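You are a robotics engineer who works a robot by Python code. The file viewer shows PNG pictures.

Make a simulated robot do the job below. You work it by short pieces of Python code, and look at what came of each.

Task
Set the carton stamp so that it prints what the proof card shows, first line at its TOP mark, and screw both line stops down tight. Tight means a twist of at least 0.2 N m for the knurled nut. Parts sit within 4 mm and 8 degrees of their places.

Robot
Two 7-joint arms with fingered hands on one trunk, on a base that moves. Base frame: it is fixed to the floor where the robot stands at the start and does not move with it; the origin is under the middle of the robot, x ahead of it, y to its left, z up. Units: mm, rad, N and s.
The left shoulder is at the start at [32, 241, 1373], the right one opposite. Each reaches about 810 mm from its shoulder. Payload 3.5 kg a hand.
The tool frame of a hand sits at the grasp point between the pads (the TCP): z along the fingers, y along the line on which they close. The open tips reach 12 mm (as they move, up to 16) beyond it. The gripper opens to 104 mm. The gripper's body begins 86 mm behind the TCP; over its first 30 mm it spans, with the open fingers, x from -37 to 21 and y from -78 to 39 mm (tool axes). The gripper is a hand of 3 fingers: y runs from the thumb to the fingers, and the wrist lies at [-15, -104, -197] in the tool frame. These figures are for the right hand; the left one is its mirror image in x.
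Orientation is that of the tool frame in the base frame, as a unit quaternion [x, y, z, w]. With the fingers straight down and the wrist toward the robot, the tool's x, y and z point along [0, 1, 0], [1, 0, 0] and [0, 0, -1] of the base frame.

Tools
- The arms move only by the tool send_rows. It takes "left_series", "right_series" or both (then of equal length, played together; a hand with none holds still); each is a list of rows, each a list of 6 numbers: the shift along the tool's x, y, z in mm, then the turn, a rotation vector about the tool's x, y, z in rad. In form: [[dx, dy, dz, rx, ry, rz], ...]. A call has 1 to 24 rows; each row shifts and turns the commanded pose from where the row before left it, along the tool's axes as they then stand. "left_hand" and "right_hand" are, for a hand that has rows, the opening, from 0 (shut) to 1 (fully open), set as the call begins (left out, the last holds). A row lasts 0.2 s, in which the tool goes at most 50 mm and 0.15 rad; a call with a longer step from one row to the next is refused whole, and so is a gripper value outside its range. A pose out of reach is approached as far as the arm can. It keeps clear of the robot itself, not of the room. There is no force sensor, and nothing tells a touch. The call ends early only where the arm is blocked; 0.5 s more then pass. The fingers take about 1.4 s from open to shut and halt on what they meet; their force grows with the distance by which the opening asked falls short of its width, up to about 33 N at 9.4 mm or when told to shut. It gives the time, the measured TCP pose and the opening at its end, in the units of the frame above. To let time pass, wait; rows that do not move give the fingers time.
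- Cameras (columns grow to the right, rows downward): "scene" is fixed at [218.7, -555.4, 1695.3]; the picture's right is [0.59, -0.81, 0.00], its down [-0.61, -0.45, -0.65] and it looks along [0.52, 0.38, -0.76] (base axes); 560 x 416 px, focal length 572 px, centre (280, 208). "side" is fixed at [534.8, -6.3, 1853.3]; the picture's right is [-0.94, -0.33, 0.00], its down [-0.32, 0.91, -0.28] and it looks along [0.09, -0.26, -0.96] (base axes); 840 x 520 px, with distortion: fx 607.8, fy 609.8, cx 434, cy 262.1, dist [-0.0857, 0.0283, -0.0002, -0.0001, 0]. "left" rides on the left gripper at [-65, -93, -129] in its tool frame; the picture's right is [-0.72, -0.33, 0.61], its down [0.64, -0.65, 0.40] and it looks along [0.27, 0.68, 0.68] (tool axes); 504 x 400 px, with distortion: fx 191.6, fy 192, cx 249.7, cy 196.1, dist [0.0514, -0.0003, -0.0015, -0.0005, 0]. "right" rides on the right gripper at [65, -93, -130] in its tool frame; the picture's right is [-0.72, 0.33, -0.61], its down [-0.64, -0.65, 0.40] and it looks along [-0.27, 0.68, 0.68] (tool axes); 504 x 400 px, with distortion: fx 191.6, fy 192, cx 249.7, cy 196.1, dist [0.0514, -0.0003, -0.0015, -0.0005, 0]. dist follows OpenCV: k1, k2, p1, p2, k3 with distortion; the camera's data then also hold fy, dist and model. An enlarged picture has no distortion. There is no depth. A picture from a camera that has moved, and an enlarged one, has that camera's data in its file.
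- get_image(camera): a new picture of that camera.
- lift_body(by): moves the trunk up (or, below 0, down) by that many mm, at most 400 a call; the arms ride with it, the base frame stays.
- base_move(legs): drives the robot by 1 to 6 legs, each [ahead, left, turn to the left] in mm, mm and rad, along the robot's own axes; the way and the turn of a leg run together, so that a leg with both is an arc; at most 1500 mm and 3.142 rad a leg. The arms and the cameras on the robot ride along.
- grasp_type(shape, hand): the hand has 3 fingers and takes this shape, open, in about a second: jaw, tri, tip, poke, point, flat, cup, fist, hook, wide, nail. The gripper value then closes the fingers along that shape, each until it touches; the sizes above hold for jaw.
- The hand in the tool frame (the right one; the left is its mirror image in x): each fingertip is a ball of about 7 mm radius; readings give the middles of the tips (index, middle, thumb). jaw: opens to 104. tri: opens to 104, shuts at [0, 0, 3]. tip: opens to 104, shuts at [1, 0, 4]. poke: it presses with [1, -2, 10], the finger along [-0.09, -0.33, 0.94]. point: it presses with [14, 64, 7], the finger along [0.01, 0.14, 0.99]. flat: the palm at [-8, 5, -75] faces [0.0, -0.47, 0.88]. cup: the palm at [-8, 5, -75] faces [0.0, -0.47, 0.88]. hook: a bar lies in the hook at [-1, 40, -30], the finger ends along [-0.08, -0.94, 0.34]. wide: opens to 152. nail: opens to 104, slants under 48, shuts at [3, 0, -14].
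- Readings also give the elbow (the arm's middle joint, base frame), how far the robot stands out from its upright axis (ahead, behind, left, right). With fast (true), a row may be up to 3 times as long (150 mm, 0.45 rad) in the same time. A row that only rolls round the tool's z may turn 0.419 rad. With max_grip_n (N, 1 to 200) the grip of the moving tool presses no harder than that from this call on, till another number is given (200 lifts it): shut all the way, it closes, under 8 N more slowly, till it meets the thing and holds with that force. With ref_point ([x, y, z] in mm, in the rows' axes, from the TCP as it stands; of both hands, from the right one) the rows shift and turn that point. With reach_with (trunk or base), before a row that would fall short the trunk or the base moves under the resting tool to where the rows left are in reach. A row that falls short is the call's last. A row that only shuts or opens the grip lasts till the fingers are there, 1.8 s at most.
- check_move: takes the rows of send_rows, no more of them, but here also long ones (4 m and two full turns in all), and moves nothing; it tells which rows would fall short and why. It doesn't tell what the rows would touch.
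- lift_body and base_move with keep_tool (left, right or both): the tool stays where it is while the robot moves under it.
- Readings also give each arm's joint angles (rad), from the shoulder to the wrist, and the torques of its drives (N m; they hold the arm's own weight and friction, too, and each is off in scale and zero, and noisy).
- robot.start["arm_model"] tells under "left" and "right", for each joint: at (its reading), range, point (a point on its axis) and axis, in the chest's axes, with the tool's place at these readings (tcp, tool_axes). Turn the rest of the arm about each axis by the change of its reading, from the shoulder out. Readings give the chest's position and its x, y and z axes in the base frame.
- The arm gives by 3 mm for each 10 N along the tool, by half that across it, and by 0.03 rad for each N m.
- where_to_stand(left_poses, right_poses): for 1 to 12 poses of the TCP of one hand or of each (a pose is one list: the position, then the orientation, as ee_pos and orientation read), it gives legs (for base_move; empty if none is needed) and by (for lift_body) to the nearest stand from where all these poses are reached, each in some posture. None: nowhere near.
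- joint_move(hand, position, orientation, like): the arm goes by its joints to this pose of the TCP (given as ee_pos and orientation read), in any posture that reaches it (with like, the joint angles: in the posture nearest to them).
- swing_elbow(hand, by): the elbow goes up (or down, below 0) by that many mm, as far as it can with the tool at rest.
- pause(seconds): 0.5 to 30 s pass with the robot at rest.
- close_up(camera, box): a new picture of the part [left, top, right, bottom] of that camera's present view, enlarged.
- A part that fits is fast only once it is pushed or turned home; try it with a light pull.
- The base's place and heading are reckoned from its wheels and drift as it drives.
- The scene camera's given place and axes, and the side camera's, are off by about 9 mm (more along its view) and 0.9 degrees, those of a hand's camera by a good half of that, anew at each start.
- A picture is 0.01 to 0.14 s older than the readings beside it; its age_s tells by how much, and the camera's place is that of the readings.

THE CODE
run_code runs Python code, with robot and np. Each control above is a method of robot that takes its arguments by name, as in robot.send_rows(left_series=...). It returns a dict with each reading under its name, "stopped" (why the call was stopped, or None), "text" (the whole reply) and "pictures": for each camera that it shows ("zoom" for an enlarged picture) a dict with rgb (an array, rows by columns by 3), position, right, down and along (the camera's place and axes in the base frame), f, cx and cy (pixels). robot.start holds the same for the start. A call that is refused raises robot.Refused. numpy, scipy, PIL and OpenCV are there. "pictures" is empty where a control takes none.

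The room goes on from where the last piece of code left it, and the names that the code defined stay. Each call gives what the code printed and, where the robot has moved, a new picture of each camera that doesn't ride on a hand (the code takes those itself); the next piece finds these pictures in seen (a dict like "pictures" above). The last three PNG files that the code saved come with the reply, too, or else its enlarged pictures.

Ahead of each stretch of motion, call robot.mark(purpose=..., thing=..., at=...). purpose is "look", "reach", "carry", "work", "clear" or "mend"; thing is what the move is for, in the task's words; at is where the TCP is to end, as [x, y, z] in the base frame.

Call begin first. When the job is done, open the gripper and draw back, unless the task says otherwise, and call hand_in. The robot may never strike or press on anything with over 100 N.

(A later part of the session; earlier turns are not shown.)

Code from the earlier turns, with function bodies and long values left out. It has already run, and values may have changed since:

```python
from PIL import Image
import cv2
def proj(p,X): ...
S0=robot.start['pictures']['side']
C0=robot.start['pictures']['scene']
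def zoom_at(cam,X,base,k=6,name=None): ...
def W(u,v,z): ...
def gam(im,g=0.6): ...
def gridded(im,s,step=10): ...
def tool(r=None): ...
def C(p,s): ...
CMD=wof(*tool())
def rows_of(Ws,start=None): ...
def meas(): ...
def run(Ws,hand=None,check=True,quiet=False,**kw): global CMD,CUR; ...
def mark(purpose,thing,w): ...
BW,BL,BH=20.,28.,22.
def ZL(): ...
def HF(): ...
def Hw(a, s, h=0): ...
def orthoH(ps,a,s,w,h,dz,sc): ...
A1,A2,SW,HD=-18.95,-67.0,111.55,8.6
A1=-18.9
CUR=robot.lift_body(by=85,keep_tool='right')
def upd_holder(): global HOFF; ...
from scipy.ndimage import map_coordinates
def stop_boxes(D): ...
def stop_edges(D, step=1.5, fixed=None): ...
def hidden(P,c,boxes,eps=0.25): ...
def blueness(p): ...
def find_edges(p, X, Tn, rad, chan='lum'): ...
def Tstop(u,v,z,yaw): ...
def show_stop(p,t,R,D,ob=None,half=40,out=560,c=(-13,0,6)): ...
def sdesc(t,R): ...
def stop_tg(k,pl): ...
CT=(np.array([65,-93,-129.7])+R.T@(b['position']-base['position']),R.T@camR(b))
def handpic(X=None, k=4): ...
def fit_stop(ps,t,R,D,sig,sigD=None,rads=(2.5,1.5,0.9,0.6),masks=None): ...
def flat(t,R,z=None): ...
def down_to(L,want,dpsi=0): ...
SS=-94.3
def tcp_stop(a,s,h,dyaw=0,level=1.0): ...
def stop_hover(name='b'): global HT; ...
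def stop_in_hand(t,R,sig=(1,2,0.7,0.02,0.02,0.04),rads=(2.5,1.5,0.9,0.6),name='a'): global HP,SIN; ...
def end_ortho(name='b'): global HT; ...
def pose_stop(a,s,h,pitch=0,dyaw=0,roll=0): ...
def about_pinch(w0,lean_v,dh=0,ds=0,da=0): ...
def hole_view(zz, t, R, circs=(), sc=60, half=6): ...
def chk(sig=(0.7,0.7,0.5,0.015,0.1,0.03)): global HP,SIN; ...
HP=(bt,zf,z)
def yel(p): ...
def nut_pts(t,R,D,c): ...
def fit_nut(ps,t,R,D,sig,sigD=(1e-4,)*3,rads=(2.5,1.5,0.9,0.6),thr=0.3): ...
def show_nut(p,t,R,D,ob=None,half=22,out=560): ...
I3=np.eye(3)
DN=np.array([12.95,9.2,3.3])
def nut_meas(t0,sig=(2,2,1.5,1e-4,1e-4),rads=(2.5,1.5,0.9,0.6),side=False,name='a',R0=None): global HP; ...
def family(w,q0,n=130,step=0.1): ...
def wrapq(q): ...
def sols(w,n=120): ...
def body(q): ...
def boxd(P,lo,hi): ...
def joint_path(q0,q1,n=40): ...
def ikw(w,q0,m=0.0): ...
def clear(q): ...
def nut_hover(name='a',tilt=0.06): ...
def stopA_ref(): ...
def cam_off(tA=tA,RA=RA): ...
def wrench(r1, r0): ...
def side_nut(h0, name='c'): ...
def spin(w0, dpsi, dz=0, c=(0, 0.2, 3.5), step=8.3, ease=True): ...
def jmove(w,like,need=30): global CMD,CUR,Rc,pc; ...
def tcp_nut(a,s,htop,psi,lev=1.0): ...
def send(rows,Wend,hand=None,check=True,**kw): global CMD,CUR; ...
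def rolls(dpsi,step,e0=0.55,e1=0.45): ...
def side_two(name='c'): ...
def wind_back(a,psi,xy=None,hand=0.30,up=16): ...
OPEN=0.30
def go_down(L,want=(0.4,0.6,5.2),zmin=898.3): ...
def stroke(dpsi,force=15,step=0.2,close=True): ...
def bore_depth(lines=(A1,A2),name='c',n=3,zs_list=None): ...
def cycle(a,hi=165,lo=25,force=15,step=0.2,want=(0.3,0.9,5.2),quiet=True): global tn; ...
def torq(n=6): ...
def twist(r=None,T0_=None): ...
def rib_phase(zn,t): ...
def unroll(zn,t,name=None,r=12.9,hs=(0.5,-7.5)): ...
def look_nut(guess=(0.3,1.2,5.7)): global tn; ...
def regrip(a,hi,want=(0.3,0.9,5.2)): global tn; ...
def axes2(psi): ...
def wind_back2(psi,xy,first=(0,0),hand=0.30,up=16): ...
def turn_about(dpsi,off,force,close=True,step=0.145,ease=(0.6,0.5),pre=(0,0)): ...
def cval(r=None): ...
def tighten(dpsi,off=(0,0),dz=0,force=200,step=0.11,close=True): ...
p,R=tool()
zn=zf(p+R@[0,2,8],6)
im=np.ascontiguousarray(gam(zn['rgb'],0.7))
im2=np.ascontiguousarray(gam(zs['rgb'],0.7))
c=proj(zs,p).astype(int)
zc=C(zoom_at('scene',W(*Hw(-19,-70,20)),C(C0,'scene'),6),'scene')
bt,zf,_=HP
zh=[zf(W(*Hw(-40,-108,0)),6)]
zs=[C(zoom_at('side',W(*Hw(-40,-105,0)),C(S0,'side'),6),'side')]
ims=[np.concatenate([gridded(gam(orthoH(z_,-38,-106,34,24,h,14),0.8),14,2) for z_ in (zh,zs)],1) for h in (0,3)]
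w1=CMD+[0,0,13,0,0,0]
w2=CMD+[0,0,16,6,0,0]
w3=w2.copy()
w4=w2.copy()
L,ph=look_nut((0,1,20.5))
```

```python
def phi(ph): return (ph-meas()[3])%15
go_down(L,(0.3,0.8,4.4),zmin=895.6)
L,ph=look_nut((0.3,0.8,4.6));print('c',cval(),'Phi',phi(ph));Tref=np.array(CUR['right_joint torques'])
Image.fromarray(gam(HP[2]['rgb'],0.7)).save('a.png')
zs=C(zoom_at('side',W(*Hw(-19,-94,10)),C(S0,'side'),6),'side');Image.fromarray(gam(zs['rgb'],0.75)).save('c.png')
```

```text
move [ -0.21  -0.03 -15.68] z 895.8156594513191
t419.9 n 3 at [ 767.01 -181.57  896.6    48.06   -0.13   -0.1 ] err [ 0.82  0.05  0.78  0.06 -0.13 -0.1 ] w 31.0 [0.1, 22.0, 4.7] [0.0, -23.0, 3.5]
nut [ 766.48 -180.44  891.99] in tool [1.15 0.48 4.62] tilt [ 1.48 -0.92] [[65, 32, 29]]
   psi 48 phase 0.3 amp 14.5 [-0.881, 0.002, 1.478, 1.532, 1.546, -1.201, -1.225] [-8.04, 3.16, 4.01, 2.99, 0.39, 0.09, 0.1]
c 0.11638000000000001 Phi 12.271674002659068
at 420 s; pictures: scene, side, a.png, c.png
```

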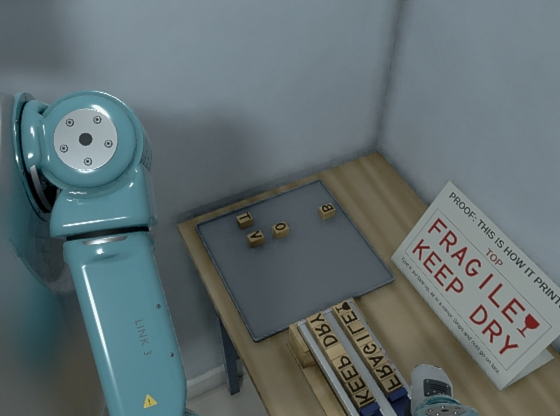

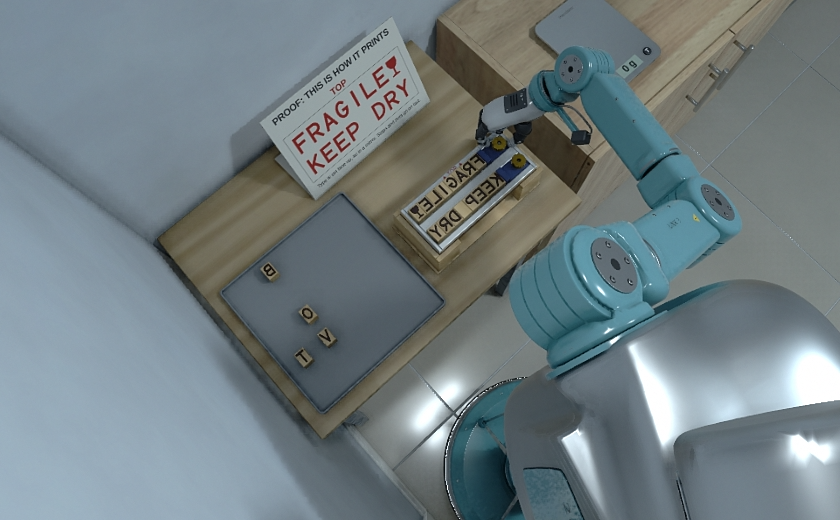

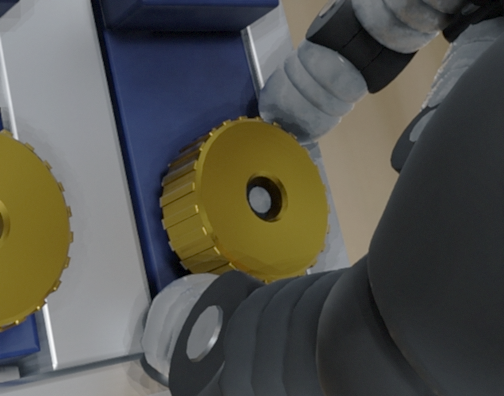

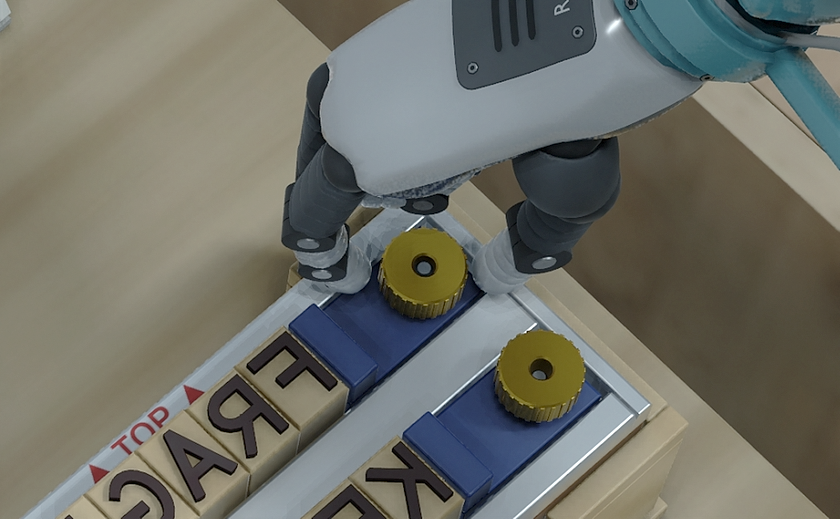

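```python
mark('work','knurled nut of line 1',CMD)
tighten(-12,off=(0.6,0),force=24,step=0.09)
L,ph=look_nut((1,0.8,4.8));print('c',cval(),'Phi',phi(ph),twist(T0_=Tref))
Image.fromarray(gam(HP[2]['rgb'],0.7)).save('a.png')
```

```text
t421.4 n 5 at [ 766.98 -182.6   895.6    36.3    -0.15    0.39] err [ 0.89 -0.89 -0.22  0.3  -0.15  0.39] tips [1.0, 16.6, 3.2] [-0.9, -17.2, 2.9]
nut [ 767.15 -180.79  890.75] in tool [1.39 1.22 4.84] tilt [ 1.32 -0.12] [[58, 27, 30]]
   psi 36 phase 4.2 amp 12.2 [-0.866, -0.068, 1.478, 1.635, 1.438, -1.094, -1.0] [-7.41, 1.65, 3.96, 3.11, 0.78, -0.29, 0.12]
c 0.06722 Phi 12.918865269544881 (array([ 2.4 , -0.71, -0.19, -0.01,  0.  , -0.07]), array([0.96, 0.94, 1.  , 0.05, 0.05, 0.06]))
at 421 s; pictures: scene, side, a.png
```

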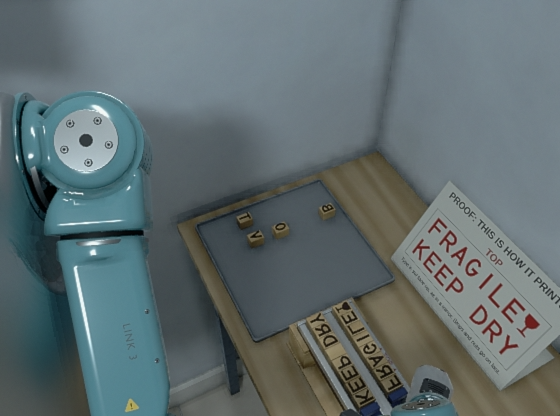

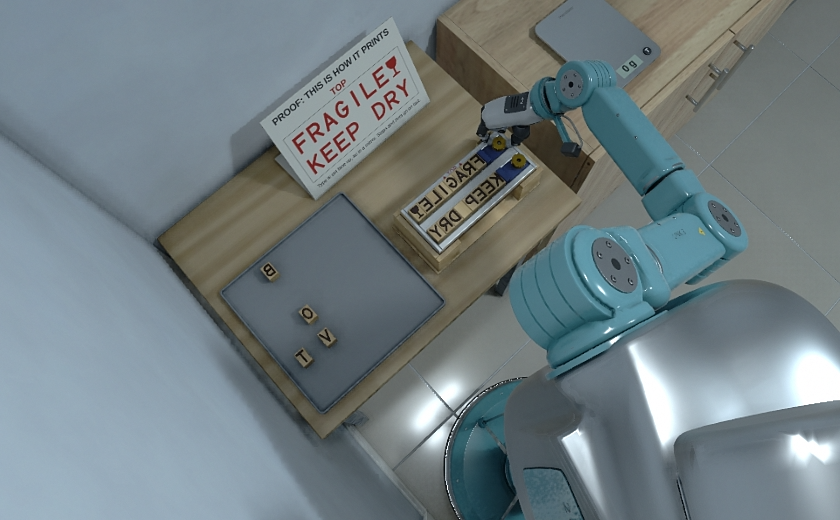

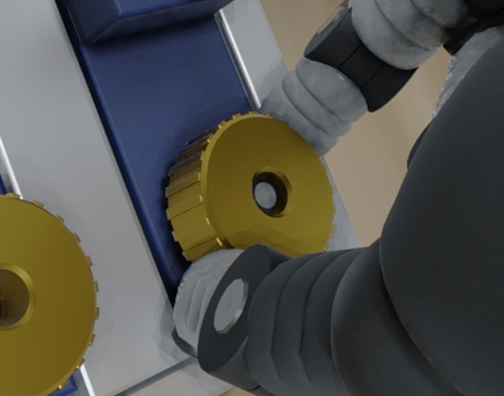

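```python
def tipcrop():
    bt,zf,_=HP;p,R=tool();return zf(p+R@[0,0,6],6)['rgb']
TC_=[tipcrop()]
tighten(-11,off=(0.6,0),force=24,step=0.09,close=False)
L,ph=look_nut((1.3,1,4.8));print('c',cval(),'Phi',phi(ph),twist(),twist(T0_=Tref)[0])
TC_.append(tipcrop());Image.fromarray(gam(np.concatenate(TC_[-2:],1),0.7)).save('a.png')
```

```text
t422.5 n 3 at [ 767.6  -182.28  896.1    25.43   -0.11    0.04] err [ 1.61 -0.51  0.28  0.43 -0.11  0.04] tips [1.1, 16.2, 2.7] [-2.9, -16.1, 2.4]
nut [ 768.39 -180.11  891.  ] in tool [1.63 1.63 5.1 ] tilt [ 1.23 -0.72] [[49, 29, 30]]
   psi 25 phase -7.1 amp 13.1 [-0.89, -0.119, 1.429, 1.716, 1.351, -0.962, -0.764] [-8.17, 0.77, 3.59, 3.2, 0.74, -0.37, 0.2]
c 0.13266 Phi 12.457309666033197 (array([ 0.53, -1.2 ,  2.47, -0.  ,  0.  ,  0.03]), array([0.85, 1.1 , 1.02, 0.05, 0.05, 0.06])) [ 3.24 -3.39 -2.25 -0.01 -0.    0.01]
at 423 s; pictures: scene, side, a.png
```

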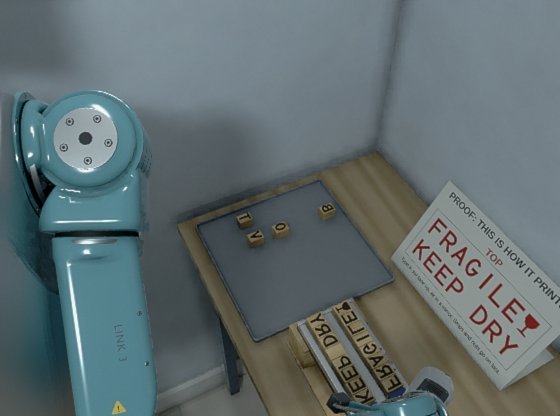

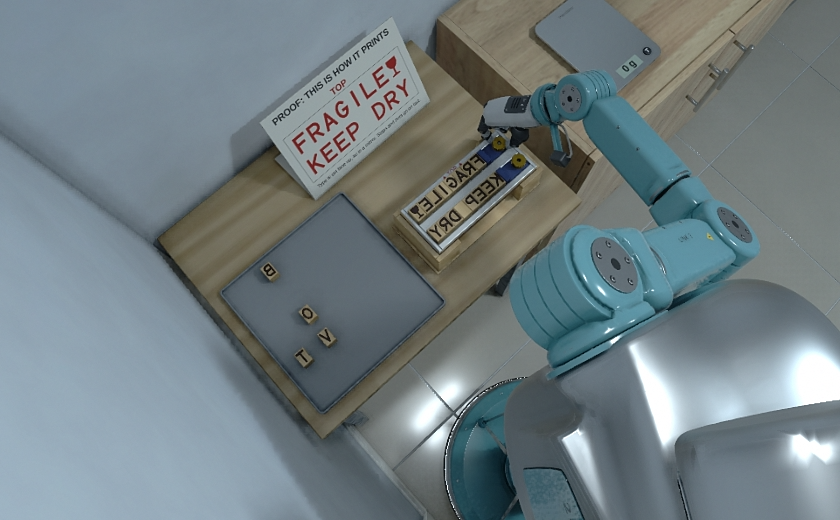

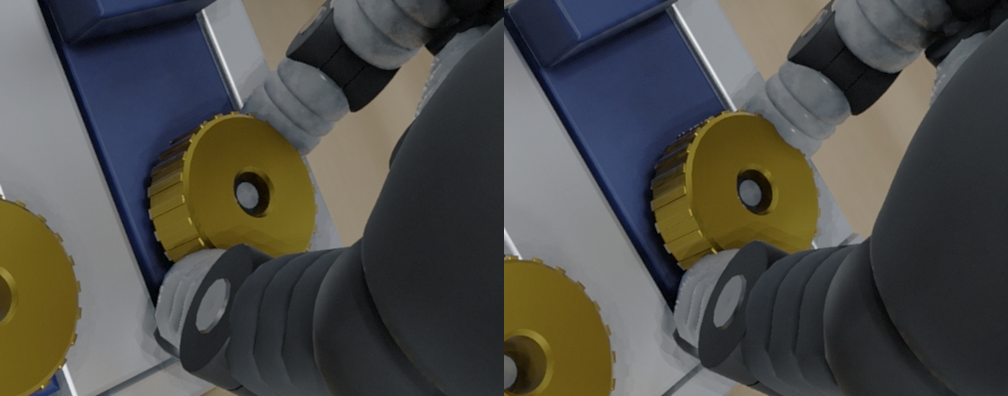

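```python
w=CMD.copy();w[:2]+=axes2(w[3])@[0.9,0.3];w[2]-=0.3
Ws=[w+[0,0,0,d,0,0] for d in (0,6,14,21)];Ws[0]=CMD.copy()
run(Ws,hand=0.262)
L,ph=look_nut((0.3,0.8,4.3));print('c',cval(),'Phi',phi(ph));Tref=np.array(CUR['right_joint torques'])
TC_.append(tipcrop());Image.fromarray(gam(np.concatenate(TC_[-2:],1),0.7)).save('a.png')
```

```text
t424.4 n 4 at [ 766.47 -181.4   895.7    46.09   -0.23    0.03] err [ 0.58 -0.58  0.18  0.09 -0.23  0.03] w 27.7 [0.3, 19.5, 3.3] [-0.2, -19.6, 2.1]
nut [ 766.63 -181.62  891.18] in tool [-0.25 -0.06  4.53] tilt [ 1.41 -0.91] [[57, 26, 29]]
   psi 46 phase -1.2 amp 14.5 [-0.948, -0.003, 1.398, 1.557, 1.597, -1.103, -1.187] [-8.68, 3.24, 4.4, 2.54, 0.59, 0.09, 0.03]
c 0.04638 Phi 12.674383564604959
at 424 s; pictures: scene, side, a.png
```

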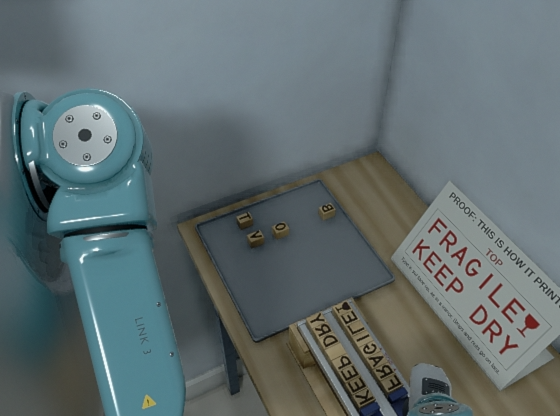

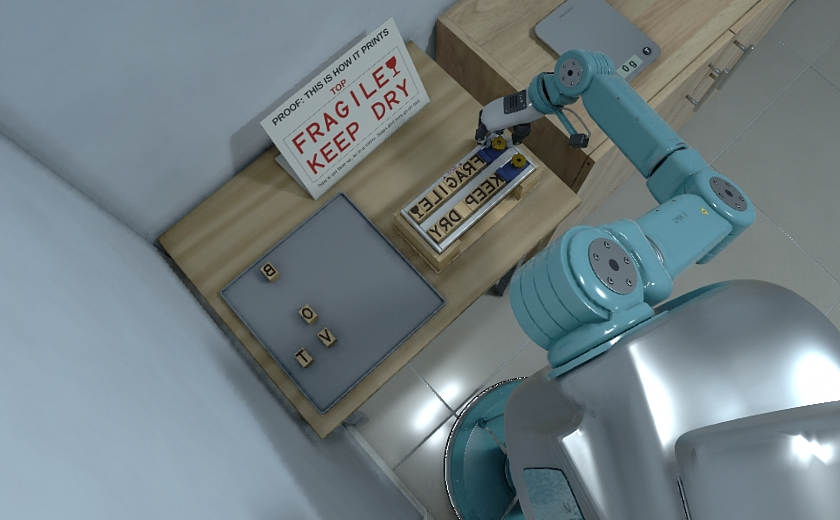

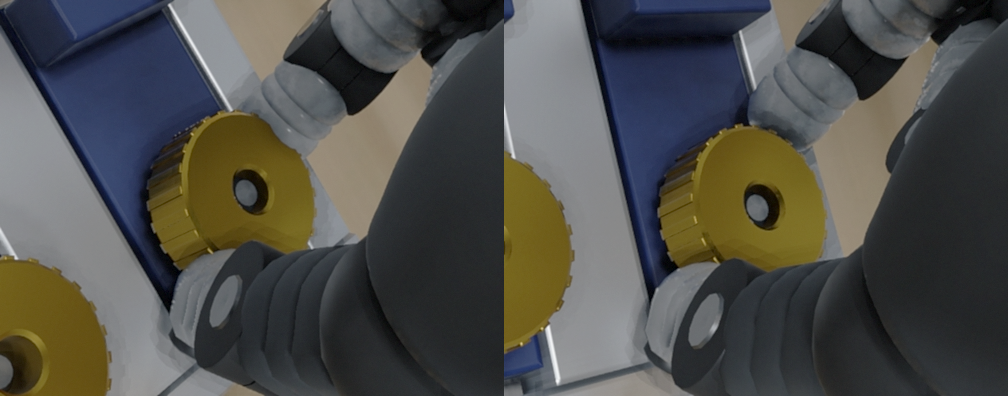

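```python
upd_holder()
def sidepic(): return C(zoom_at('side',W(*Hw(-43,0,0)),C(S0,'side'),3.2),'side')
SP0=sidepic()
def snap(dpsi,pre=(0,0),force=200,split=(0.52,0.48),wait=3):
    w=CMD.copy();w[:2]+=axes2(w[3])@np.array(pre);rows=list(rows_of([w]))+[[0]*6]*(wait-1)+[[0,0,0,0,0,-np.radians(dpsi)*x] for x in split]
    w[3]+=dpsi;send(rows,w,hand=0.0,max_grip_n=force)
snap(-30,pre=(-0.5,-0.7))
L,ph=look_nut((0.5,1,5));print('c',cval(),'Phi',phi(ph),twist())
TC_.append(tipcrop());Image.fromarray(gam(np.concatenate(TC_[-2:],1),0.7)).save('a.png')
upd_holder();print(bore_depth(name=None))
```

```text
holder moved a -0.70 s 0.00 yaw 0.00 1 []
t426.6 n 5 at [ 766.24 -178.81  895.2    16.5    -0.19   -0.17] err [ 0.48  2.86 -0.32  0.5  -0.19 -0.17] tips [1.8, 13.9, 2.5] [-10.5, -16.7, 2.5]
nut [ 767.55 -182.73  890.38] in tool [-4.14  0.13  4.81] tilt [ 1.12 -0.75] [[36, 25, 21]]
   psi 16 phase -0.2 amp 9.8 [-1.103, -0.096, 1.18, 1.792, 1.319, -0.665, -0.428] [-10.98, -0.48, 5.92, -0.16, -0.58, 0.36, -0.02]
c 0.04551999999999999 Phi 13.344854957390897 (array([-8.89, -1.04,  4.67, -0.  ,  0.  ,  0.22]), array([0.65, 1.2 , 1.14, 0.05, 0.05, 0.05]))
holder moved a 0.22 s 0.00 yaw 0.00 1 []
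line -18.9 stud edge 1.23 rims -3.60 3.23  -> height index 2.58 [[39, 13, 30]]
line -67.0 stud edge -0.46 rims -3.30 3.50  -> height index -1.07 [[57, 1, 29]]
[ 2.58 -1.07]
at 427 s; pictures: scene, side, a.png
```

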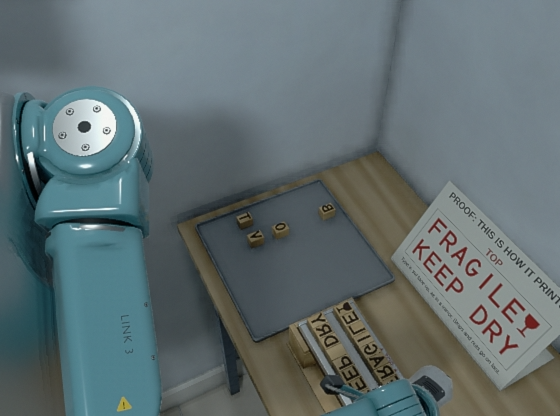

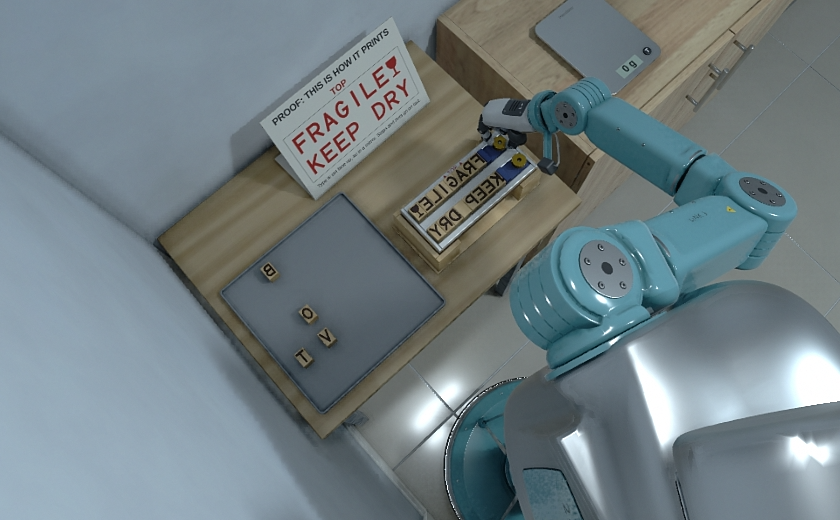

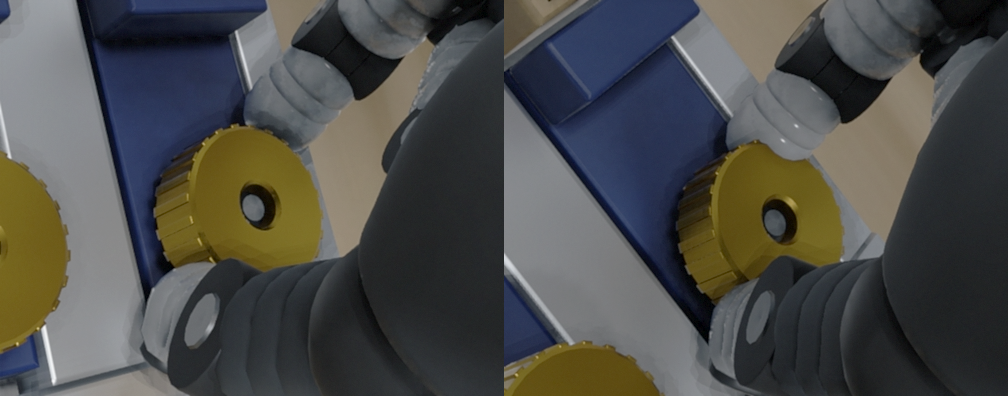

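```python
Ta=np.array(CUR['right_joint torques']);qa=np.array(CUR['right_joint angles'])
w=CMD.copy();d=axes2(w[3])@[-5.0,0]
run([w+np.r_[d*f,0,0,0,0] for f in (0.55,1.0)],check=False)
L,ph=look_nut((-3,0.5,5));print('c',cval(),'Phi',phi(ph),'added',twist(T0_=Ta),np.array(CUR['right_joint angles'])-qa)
TC_.append(tipcrop());Image.fromarray(gam(np.concatenate(TC_[-2:],1),0.7)).save('a.png')
```

```text
t427.5 n 2 at [ 768.4  -190.89  896.5    16.25   -0.35    0.65] err [ 1.26 -4.41  0.98  0.25 -0.35  0.65] w 14.2 [1.4, 13.0, 3.3] [2.3, -13.4, 1.9]
nut [ 769.13 -194.07  891.42] in tool [-3.19 -0.21  5.12] tilt [0.07 0.05] [[3, 0, 0]]
   psi 16 phase -4.4 amp 1.6 [-1.162, -0.065, 1.133, 1.763, 1.374, -0.6, -0.438] [-4.87, 2.39, 1.28, 7.55, 2.49, -1.03, 0.64]
c 0.45254000000000005 Phi 9.37741938692664 added (array([19.71, -0.42, -5.3 , -0.  ,  0.  , -0.15]), array([0.63, 1.19, 1.17, 0.05, 0.05, 0.05])) [-0.06  0.03 -0.05 -0.03  0.06  0.07 -0.01]
at 428 s; pictures: scene, side, a.png
```

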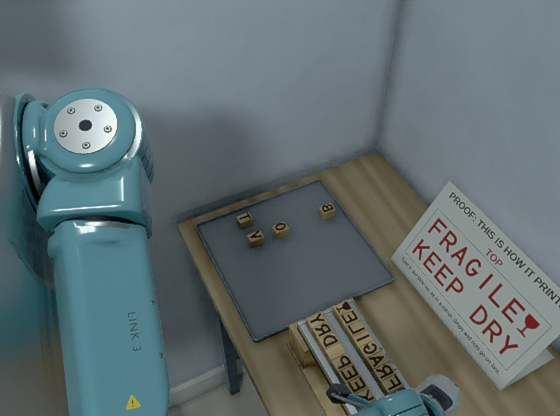

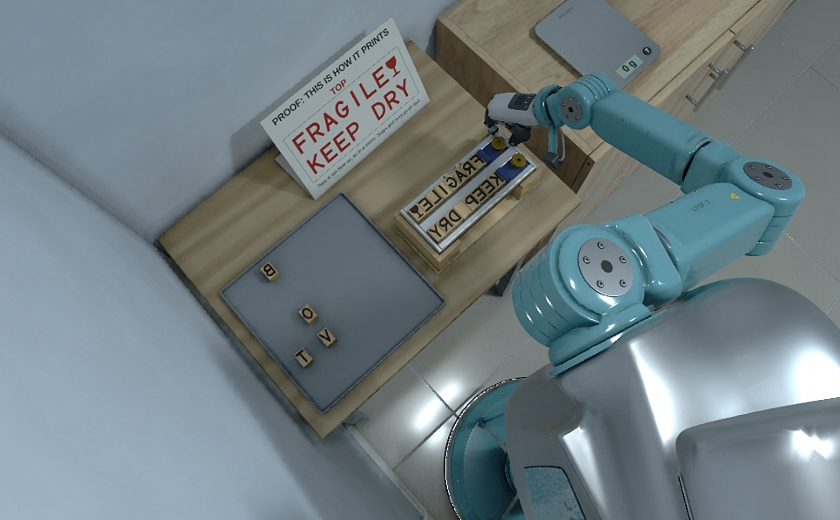

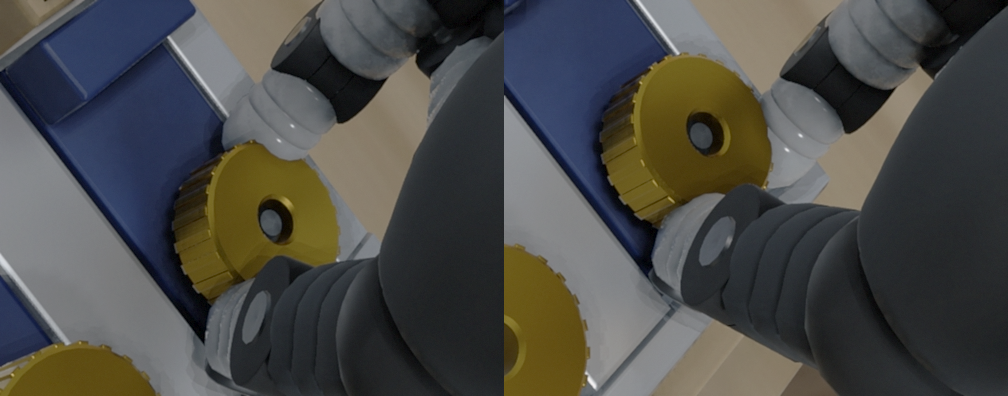

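```python
L,ph=look_nut((11,1.5,4.5));print('Phi',phi(ph));print(CUR['right_fingertips'])
Image.fromarray(gam(HP[2]['rgb'],0.7)).resize((1008,800),Image.BICUBIC).save('b.png')
print(bore_depth())
zs=C(zoom_at('side',W(*Hw(-19,-94,10)),C(S0,'side'),6),'side');Image.fromarray(gam(zs['rgb'],0.75)[120:420,220:620]).resize((1000,750),Image.BICUBIC).save('a.png')
print(OPEN,BW,BL,BH)
```

```text
nut [ 768.4  -177.2   891.56] in tool [13.21  3.83  4.78] tilt [ 1.73 -0.17] [[59, 33, 30]]
   psi 16 phase 0.5 amp 13.7 [-1.162, -0.065, 1.133, 1.763, 1.374, -0.6, -0.438] [-4.87, 2.39, 1.28, 7.55, 2.49, -1.03, 0.64]
Phi 14.199037343094956
[[1.4, 13.0, 3.3], [-9.0, -2.6, -57.2], [2.3, -13.4, 1.9]]
line -18.9 stud edge 1.13 rims -3.62 3.12  -> height index 2.52 [[17, 9, 30]]
line -67.0 stud edge -0.40 rims -3.20 3.60  -> height index -1.15 [[59, 0, 30]]
[ 2.52 -1.15]
0.3 20.0 28.0 22.0
at 428 s; pictures: b.png, c.png, a.png
```

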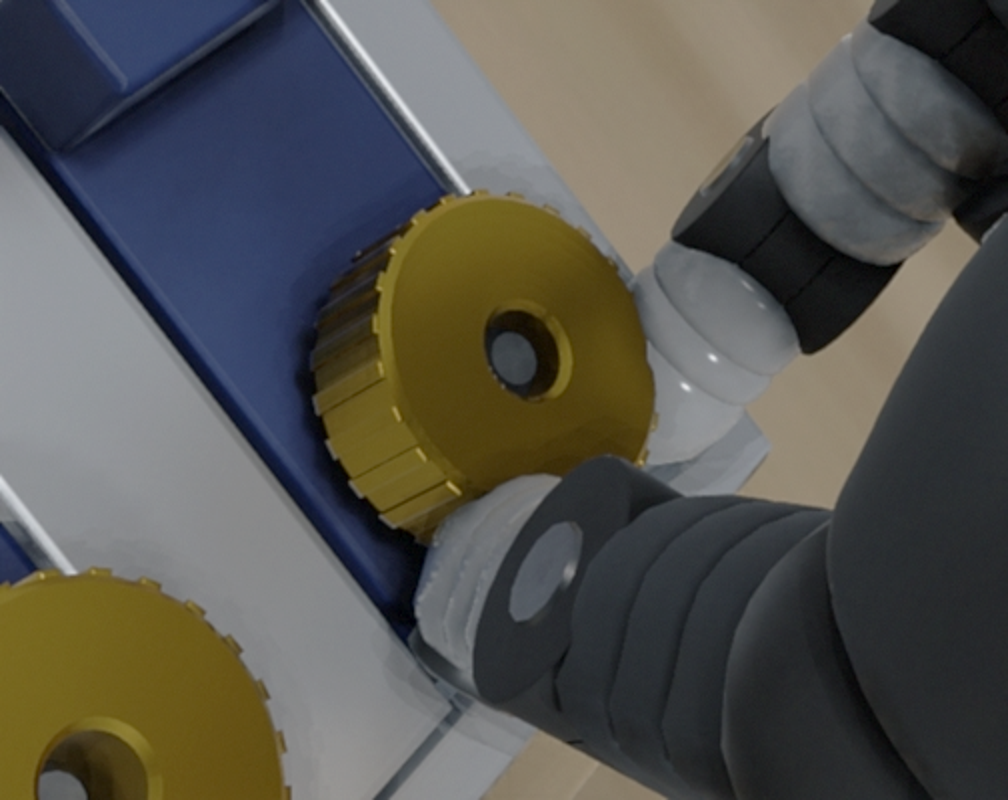

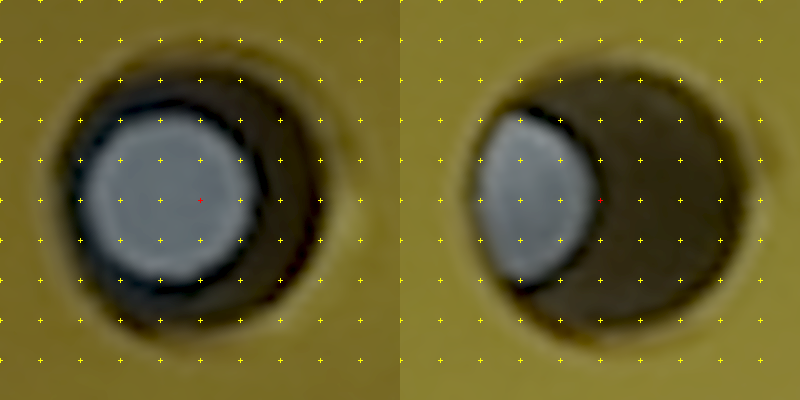

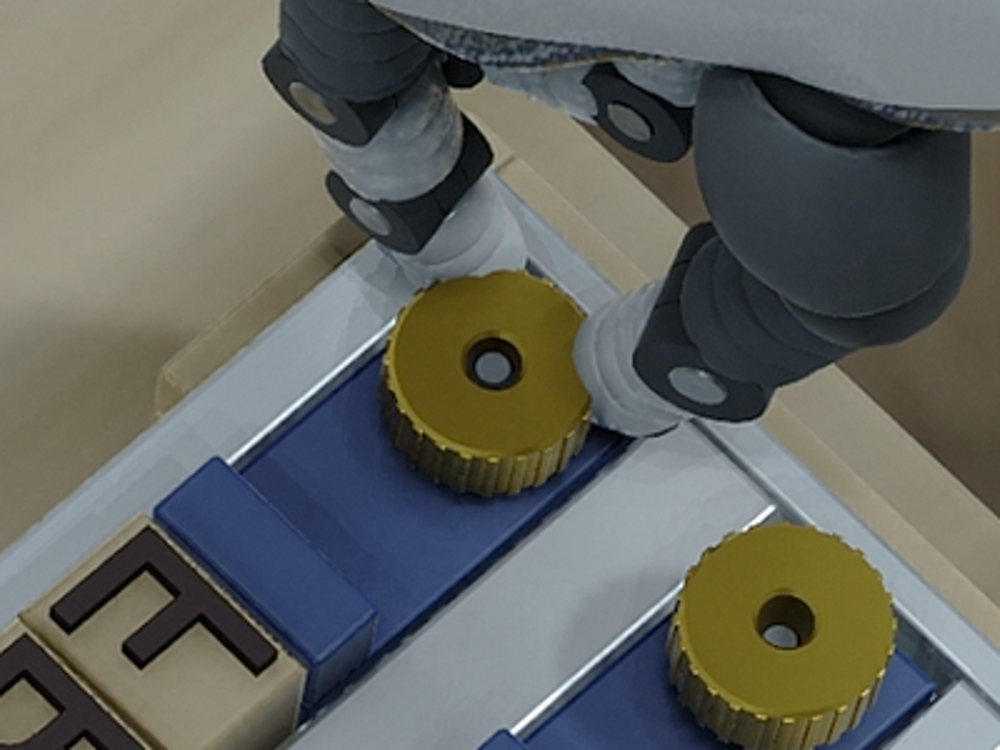

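```python
Tb=np.array(CUR['right_joint torques']);SP1=sidepic()
mark('mend','knurled nut of line 1',CMD)
send([[0]*6],CMD,hand=0.28,check=False)
Tc=np.array(CUR['right_joint torques']);print(Ta,Tb,Tc,CUR['right_joint angles'])
print('after brisk twist',twist(T0_=2*Tc-Ta)[0]*-1, twist(T0_=Ta)[0]*-1);print('wedged',twist(T0_=Tb)[0]*-1)
L,ph=look_nut((8,1,4.5));print('Phi',phi(ph))
SP2=sidepic()
def diffim(a,b): return np.stack([a['rgb'].mean(2),b['rgb'].mean(2),b['rgb'].mean(2)],2).astype(np.uint8)
Image.fromarray(diffim(SP0,SP1)).save('a.png');Image.fromarray(diffim(SP0,SP2)).save('b.png');Image.fromarray(SP2['rgb']).save('c.png')
```

```text
t429.1 n 1 at [ 766.98 -186.9   896.     16.09    0.04    0.11] err [-0.16 -0.41  0.48  0.09  0.04  0.11] tips [0.4, 23.0, 4.0] [0.2, -22.2, 3.3]
[-10.98  -0.48   5.92  -0.16  -0.58   0.36  -0.02] [-4.87  2.39  1.28  7.55  2.49 -1.03  0.64] [-9.57  1.29  4.64  1.63  0.07  0.22  0.06] [-1.161, -0.066, 1.129, 1.772, 1.363, -0.604, -0.417]
after brisk twist [ 4.    1.12 -0.41  0.    0.   -0.11] [-4.   -1.12  0.41 -0.   -0.    0.11]
wedged [15.74 -1.75 -4.77 -0.    0.   -0.04]
nut [ 767.84 -181.57  890.85] in tool [4.89 2.31 5.14] tilt [ 1.48 -0.23] [[62, 39, 30]]
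   psi 16 phase -0.0 amp 13.1 [-1.161, -0.066, 1.129, 1.772, 1.363, -0.604, -0.417] [-9.57, 1.29, 4.64, 1.63, 0.07, 0.22, 0.06]
Phi 13.864435339613138
at 429 s; pictures: scene, side, a.png, b.png, c.png
```

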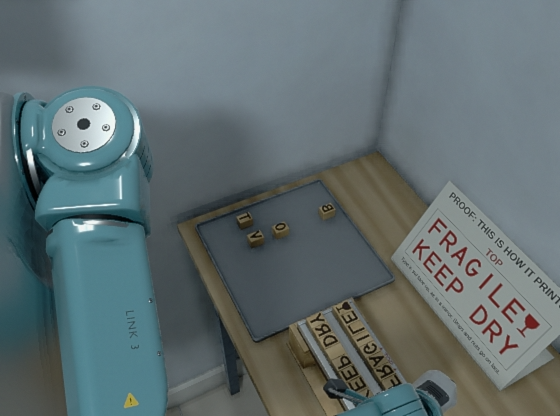

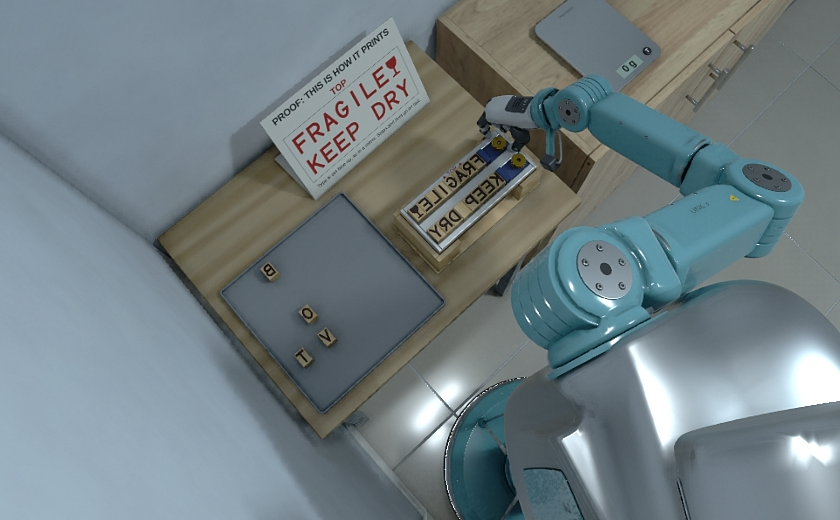

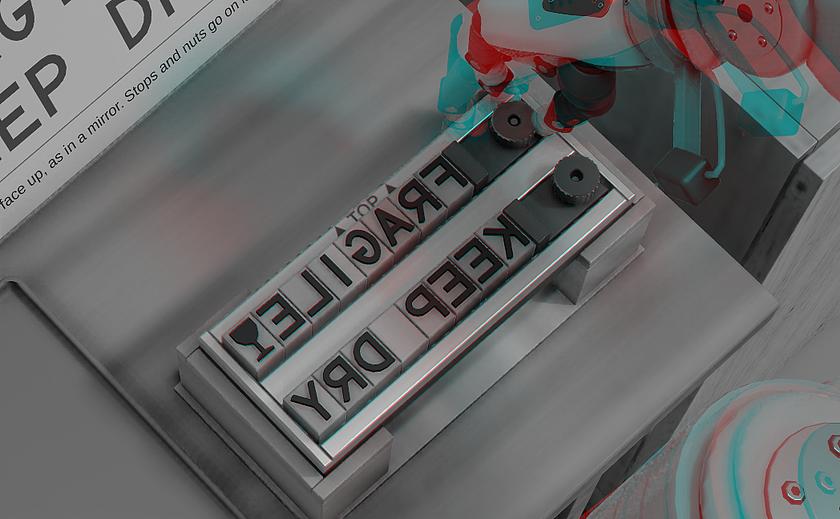

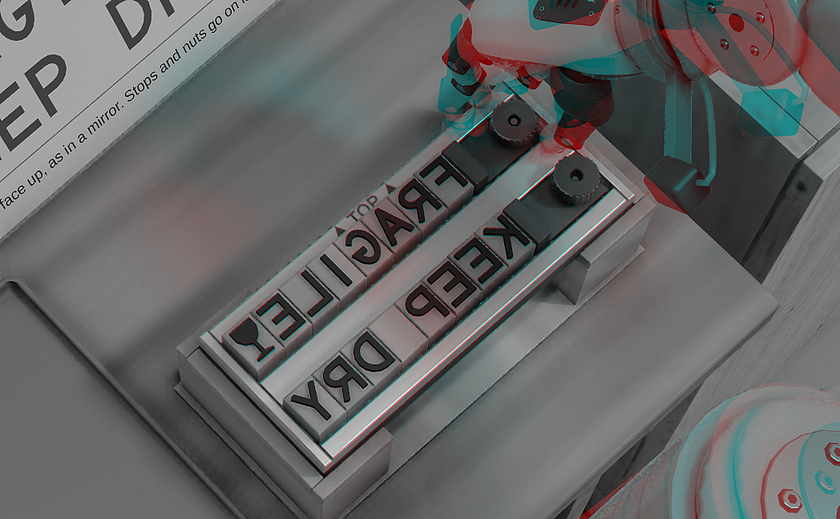

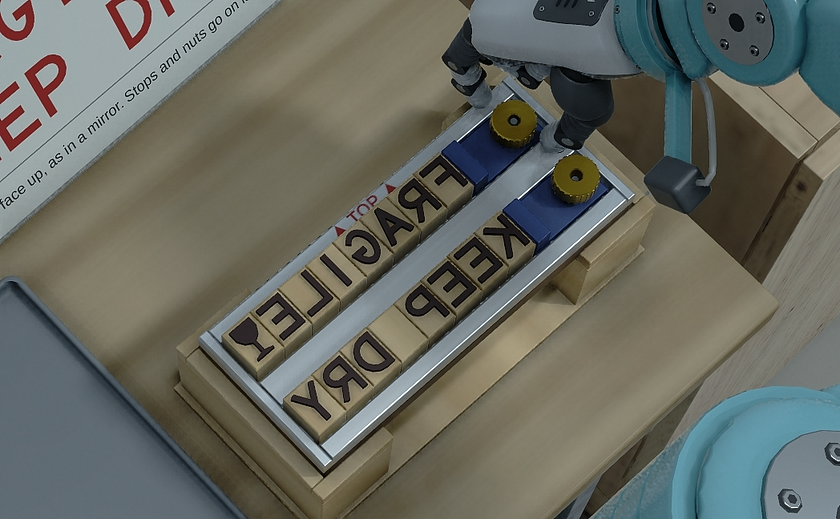

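```python
from scipy.ndimage import gaussian_filter1d as g1
def ring(ps,a,h=11.4):
    t_,R_,_,obs,inf=fit_nut([ps[0]],W(*Hw(a-0.4,SS,h)),I3,DN+[0.2,-1,0],(2,2,0.001,1e-4,1e-4))
    an=np.radians(np.arange(0,360,0.5));out=[]
    lv=[(12.3,0),(12.7,-0.3),(13.0,-0.6)]+[(12.9,-z) for z in np.arange(1.5,8,1.0)]
    for r,z in lv:
        X=t_+np.stack([r*np.cos(an),-r*np.sin(an),z+0*an],1)   # angle grows clockwise from above
        out.append(np.mean([map_coordinates(p['rgb'].astype(float)[...,:2].mean(2),proj(p,X).T[::-1],order=3) for p in ps],0))
    d=ps[0]['position']-t_;a0=np.degrees(np.arctan2(-d[1],d[0]))
    return np.array(out),a0,t_
def nut_phase(rg):
    M,a0,_=rg;an=np.arange(0,360,0.5);M=np.log(M+8);M=M-g1(M,14,axis=1,mode='wrap');e=np.exp(-24j*np.radians(an));rel=(an-a0+180)%360-180
    res=[]
    for lo in range(-75,75,30):
        m=(rel>=lo)&(rel<lo+30);res.append((M[3:,m]*e[m]).mean())
    for lo in range(-180,180,45):
        m=(rel>=lo)&(rel<lo+45);res.append((M[1:3,m]*e[m]).mean())
    return np.array(res)
def dphase(c0,c1,show=True):
    z=c1*np.conj(c0);d=-np.degrees(np.angle(z))/24;w=np.abs(z)
    if show:print('  sectors',np.round(d,1),'w',np.round(w/w.max(),1))
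    return -np.degrees(np.angle(z.sum()))/24
for a,h in ((A1,11.4),(A2,15.4)):
    c=[nut_phase(ring([s],a,h)) for s in (SP0,SP1,SP2)]
    print(a,dphase(c[0],c[1]),dphase(c[0],c[2]))
def side6(n=2): return [C(zoom_at('side',W(*Hw(-43,-94,10)),C(S0,'side'),6),'side') for _ in range(n)]
S6=[side6()];NP=[nut_phase(ring(S6[-1],A1))];print(dphase(nut_phase(ring([SP2],A1)),NP[0]))
rg=[ring([SP0],A1)[0],ring([SP2],A1)[0],ring(S6[0],A1)[0]]
Image.fromarray(gam(np.clip(np.concatenate(rg),0,255).astype(np.uint8)[...,None].repeat(3,2),0.6)).resize((1440,300),Image.BICUBIC).save('a.png')
```

```text
sectors [ 1.9  2.4  1.5  2.2  6.2 -0.1 -4.1  1.2  1.7  1.9  2.2 -7.   1.7] w [0.2 0.1 0.  0.  0.1 0.  0.  0.4 0.3 1.  0.4 0.1 0.1]
  sectors [ 4.8  3.4  3.5  2.2 -6.8 -4.4  2.   0.6  1.5  2.5  3.9  7.4 -2. ] w [0.3 0.1 0.  0.  0.1 0.  0.1 0.5 0.3 1.  0.3 0.1 0.3]
-18.9 1.9860391875112482 2.2149809840621875
  sectors [ 3.8  2.4  2.1  5.1  4.9 -3.6 -1.9  4.5  3.3  2.4  1.7  0.9 -7.4] w [1.  0.3 0.3 0.2 0.8 0.1 0.8 0.9 0.1 0.3 0.4 0.4 0.3]
  sectors [ 3.6  1.9  2.1  4.5  3.8 -1.5 -1.   3.4  2.   1.5  3.3  1.1 -7. ] w [0.8 0.3 0.2 0.2 0.3 0.1 0.7 0.8 0.1 0.3 0.9 1.  0.1]
-67.0 3.2343972352423673 2.3209260108917857
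  sectors [-2.3 -1.2  1.1 -7.  -3.7 -0.2  1.1  1.1  1.  -0.1 -1.5 -1.  -0.9] w [0.2 0.1 0.  0.  0.2 0.  0.6 0.3 0.2 1.  0.6 0.2 0.2]
-0.297864410532829
at 429 s; pictures: a.png
```

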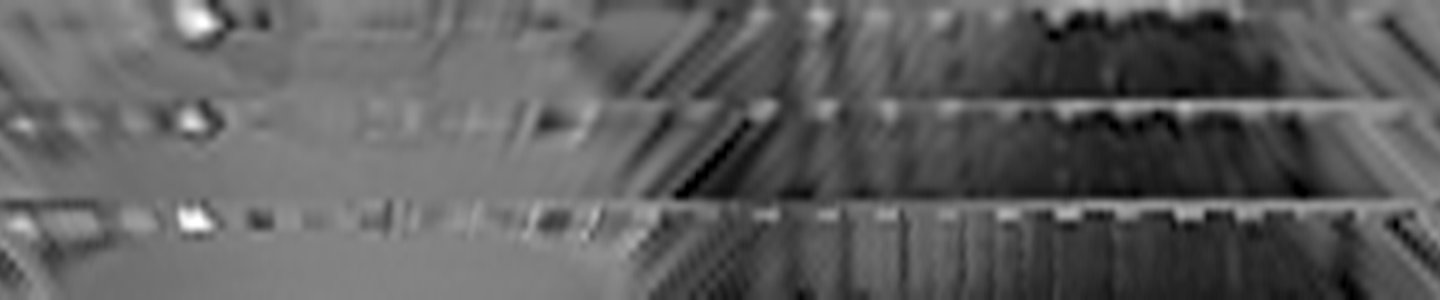

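```python
w=np.array([766.4,-181.2,923,31,0,0.]);w[:2]+=axes2(31)@[1.2,0]
mark('reach','knurled nut of line 1',[w[0],w[1],897])
c0=CMD.copy();run([c0+[0,0,7,0,0,0],c0+[0,1,17,2,0,0],(c0+[0,1,17,2,0,0])*0.4+w*0.6+[0,0,2,0,0,0],w])
CUR=robot.grasp_type(shape='jaw',hand='right');print(CUR['right_fingertips'],CUR['stopped'])
run([w,w,w,w-[0,0,2,0,0,0],w-[0,0,7,0,0,0],w-[0,0,10,0,0,0]],hand=0.33)
print(CUR['right_fingertips'])
L,ph=look_nut((-1,1,22));print('Phi',phi(ph))
bt,zf,_=HP;p,R=tool();Image.fromarray(gam(zf(p+R@[0,0,12],4.5)['rgb'],0.7)).resize((1008,800),Image.BICUBIC).save('b.png')
zs=C(zoom_at('side',W(*Hw(-19,-94,20)),C(S0,'side'),6),'side');Image.fromarray(gam(zs['rgb'],0.75)).save('a.png')
```

```text
t430.4 n 4 at [ 767.45 -179.19  921.2    31.26   -0.11    0.03] err [ 1.67  0.98 -1.8   0.26 -0.11  0.03] w 29.5 [0.0, 21.5, 4.3] [0.7, -22.0, 3.2]
[[5.3, 57.7, 2.8], [-10.5, 51.0, 3.7], [0.2, -57.5, 1.9]] None
t434.6 n 6 at [ 766.83 -179.52  912.4    31.19   -0.19    0.17] err [ 1.05  0.65 -0.6   0.19 -0.19  0.17] w 34.0 [6.7, 23.5, 4.4] [0.2, -25.1, 3.2]
[[6.7, 23.5, 4.4], [-11.9, 24.8, 3.9], [0.2, -25.1, 3.2]]
nut [ 768.45 -180.23  889.96] in tool [-1.35  0.99 22.45] tilt [1.52 0.49] [[61, 31, 30]]
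   psi 31 phase 0.2 amp 11.8 [-1.162, -0.037, 1.201, 1.724, 1.627, -0.764, -0.831] [-9.47, 0.75, 5.68, 2.12, 0.39, 0.35, 0.06]
Phi 14.035415132494613
at 435 s; pictures: scene, side, b.png, a.png
```

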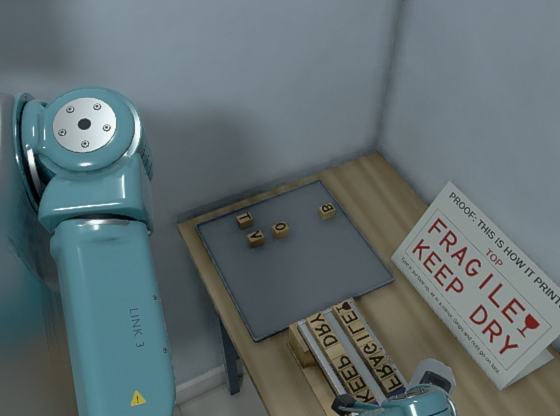

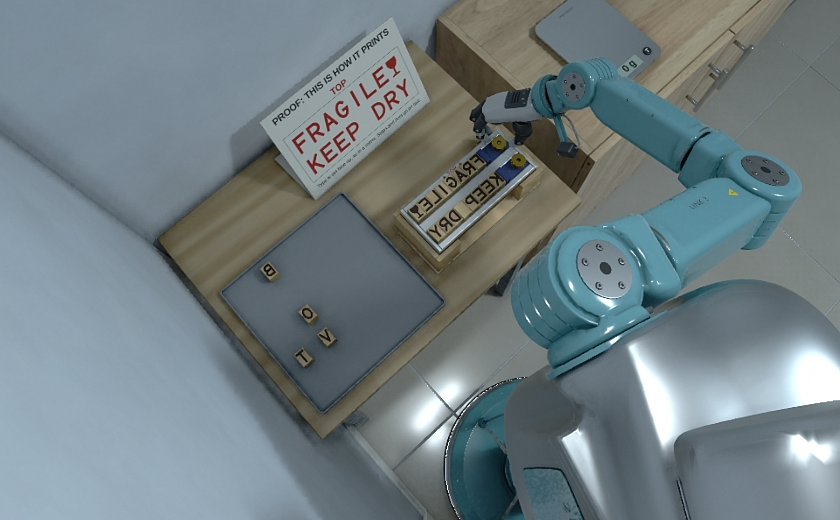

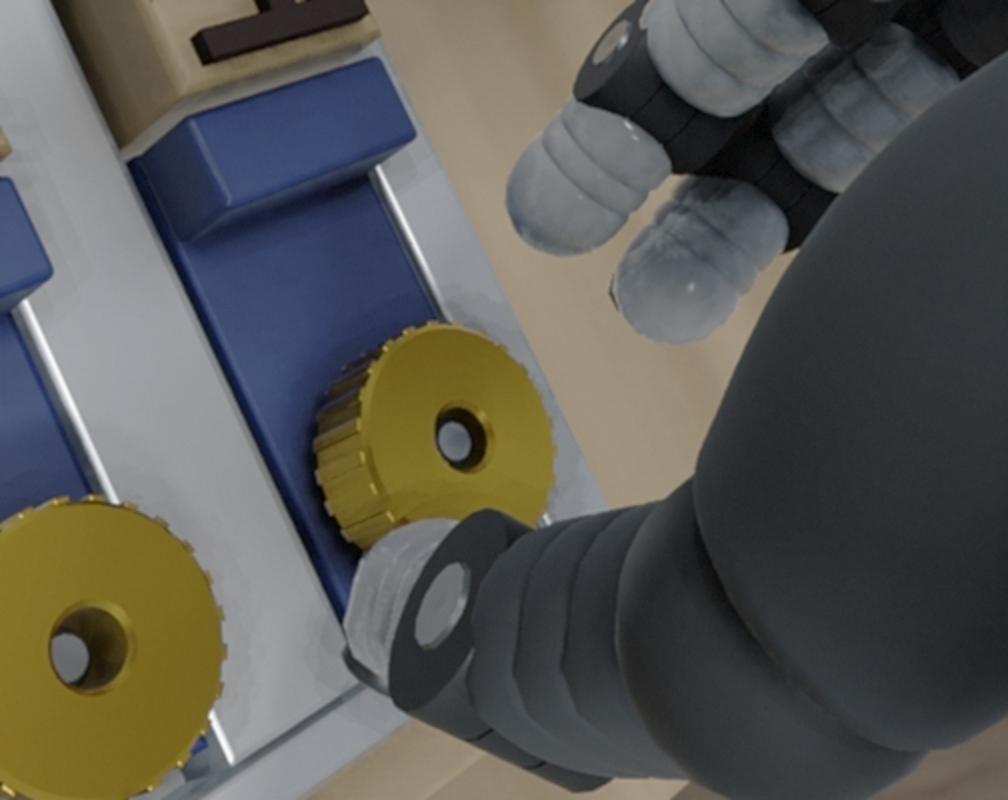

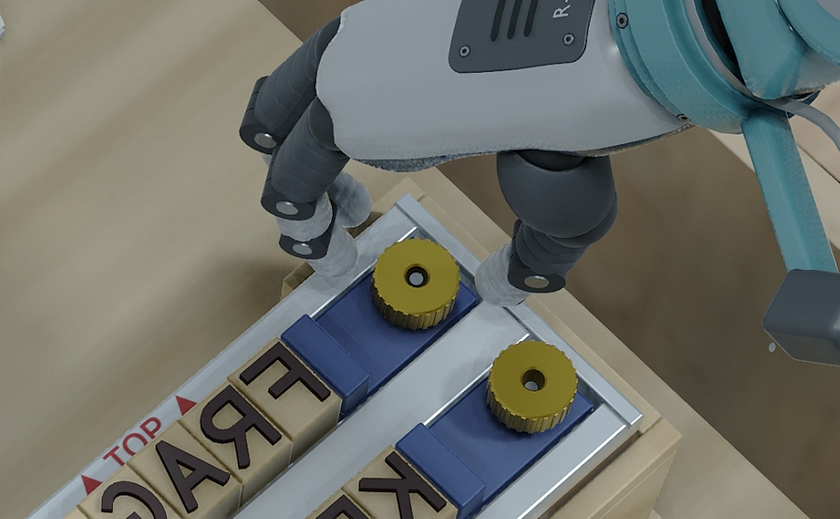

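```python
go_down(L,(-2.4,2.2,5.2),zmin=895.8)
L,ph=look_nut((-1.7,2.2,5.3));print('Phi',phi(ph),CUR['right_fingertips']);Tref=np.array(CUR['right_joint torques'])
TC_.append(tipcrop())
mark('work','knurled nut of line 1',CMD)
send([[0]*6],CMD,hand=0.0,check=False,max_grip_n=25)
L,ph=look_nut(L);print('Phi',phi(ph),CUR['right_fingertips'],twist(T0_=Tref)[0])
TC_.append(tipcrop());Image.fromarray(gam(np.concatenate(TC_[-2:],1),0.7)).save('a.png')
zs=C(zoom_at('side',W(*Hw(-19,-94,10)),C(S0,'side'),6),'side');Image.fromarray(gam(zs['rgb'],0.75)[120:420,220:620]).resize((1000,750),Image.BICUBIC).save('b.png')
```

```text
move [ -1.52   0.22 -17.25] z 895.8
t435.5 n 3 at [ 764.87 -179.65  897.4    31.19   -0.22    0.06] err [ 0.6   0.3   1.6   0.19 -0.22  0.06] w 34.2 [6.7, 23.5, 4.4] [0.2, -25.1, 3.2]
nut [ 767.71 -180.44  892.01] in tool [-2.13  2.01  5.4 ] tilt [0.74 0.12] [[65, 33, 30]]
   psi 31 phase 0.1 amp 13.1 [-1.127, -0.033, 1.185, 1.682, 1.62, -0.75, -0.867] [-10.08, 1.32, 5.14, 1.47, 0.27, 0.08, -0.02]
Phi 13.954134554172125 [[6.7, 23.5, 4.4], [-11.9, 24.8, 3.9], [0.2, -25.1, 3.2]]
t436.2 n 1 at [ 763.85 -180.52  896.     31.1     0.06    0.22] err [-0.41 -0.57  0.2   0.1   0.06  0.22] tips [6.6, 18.4, 3.6] [-0.1, -20.0, 3.2]
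nut [ 766.84 -180.45  890.31] in tool [-1.47  2.61  5.69] tilt [0.79 0.38] [[54, 24, 29]]
   psi 31 phase 0.2 amp 9.5 [-1.129, -0.033, 1.185, 1.682, 1.62, -0.752, -0.866] [-9.48, 1.78, 4.75, 2.15, 0.29, 0.27, 0.09]
Phi 14.144960235517356 [[6.6, 18.4, 3.6], [-10.5, 17.8, 3.9], [-0.1, -20.0, 3.2]] [ 0.98  1.36  0.    0.01 -0.01  0.07]
at 436 s; pictures: scene, side, a.png, b.png
```

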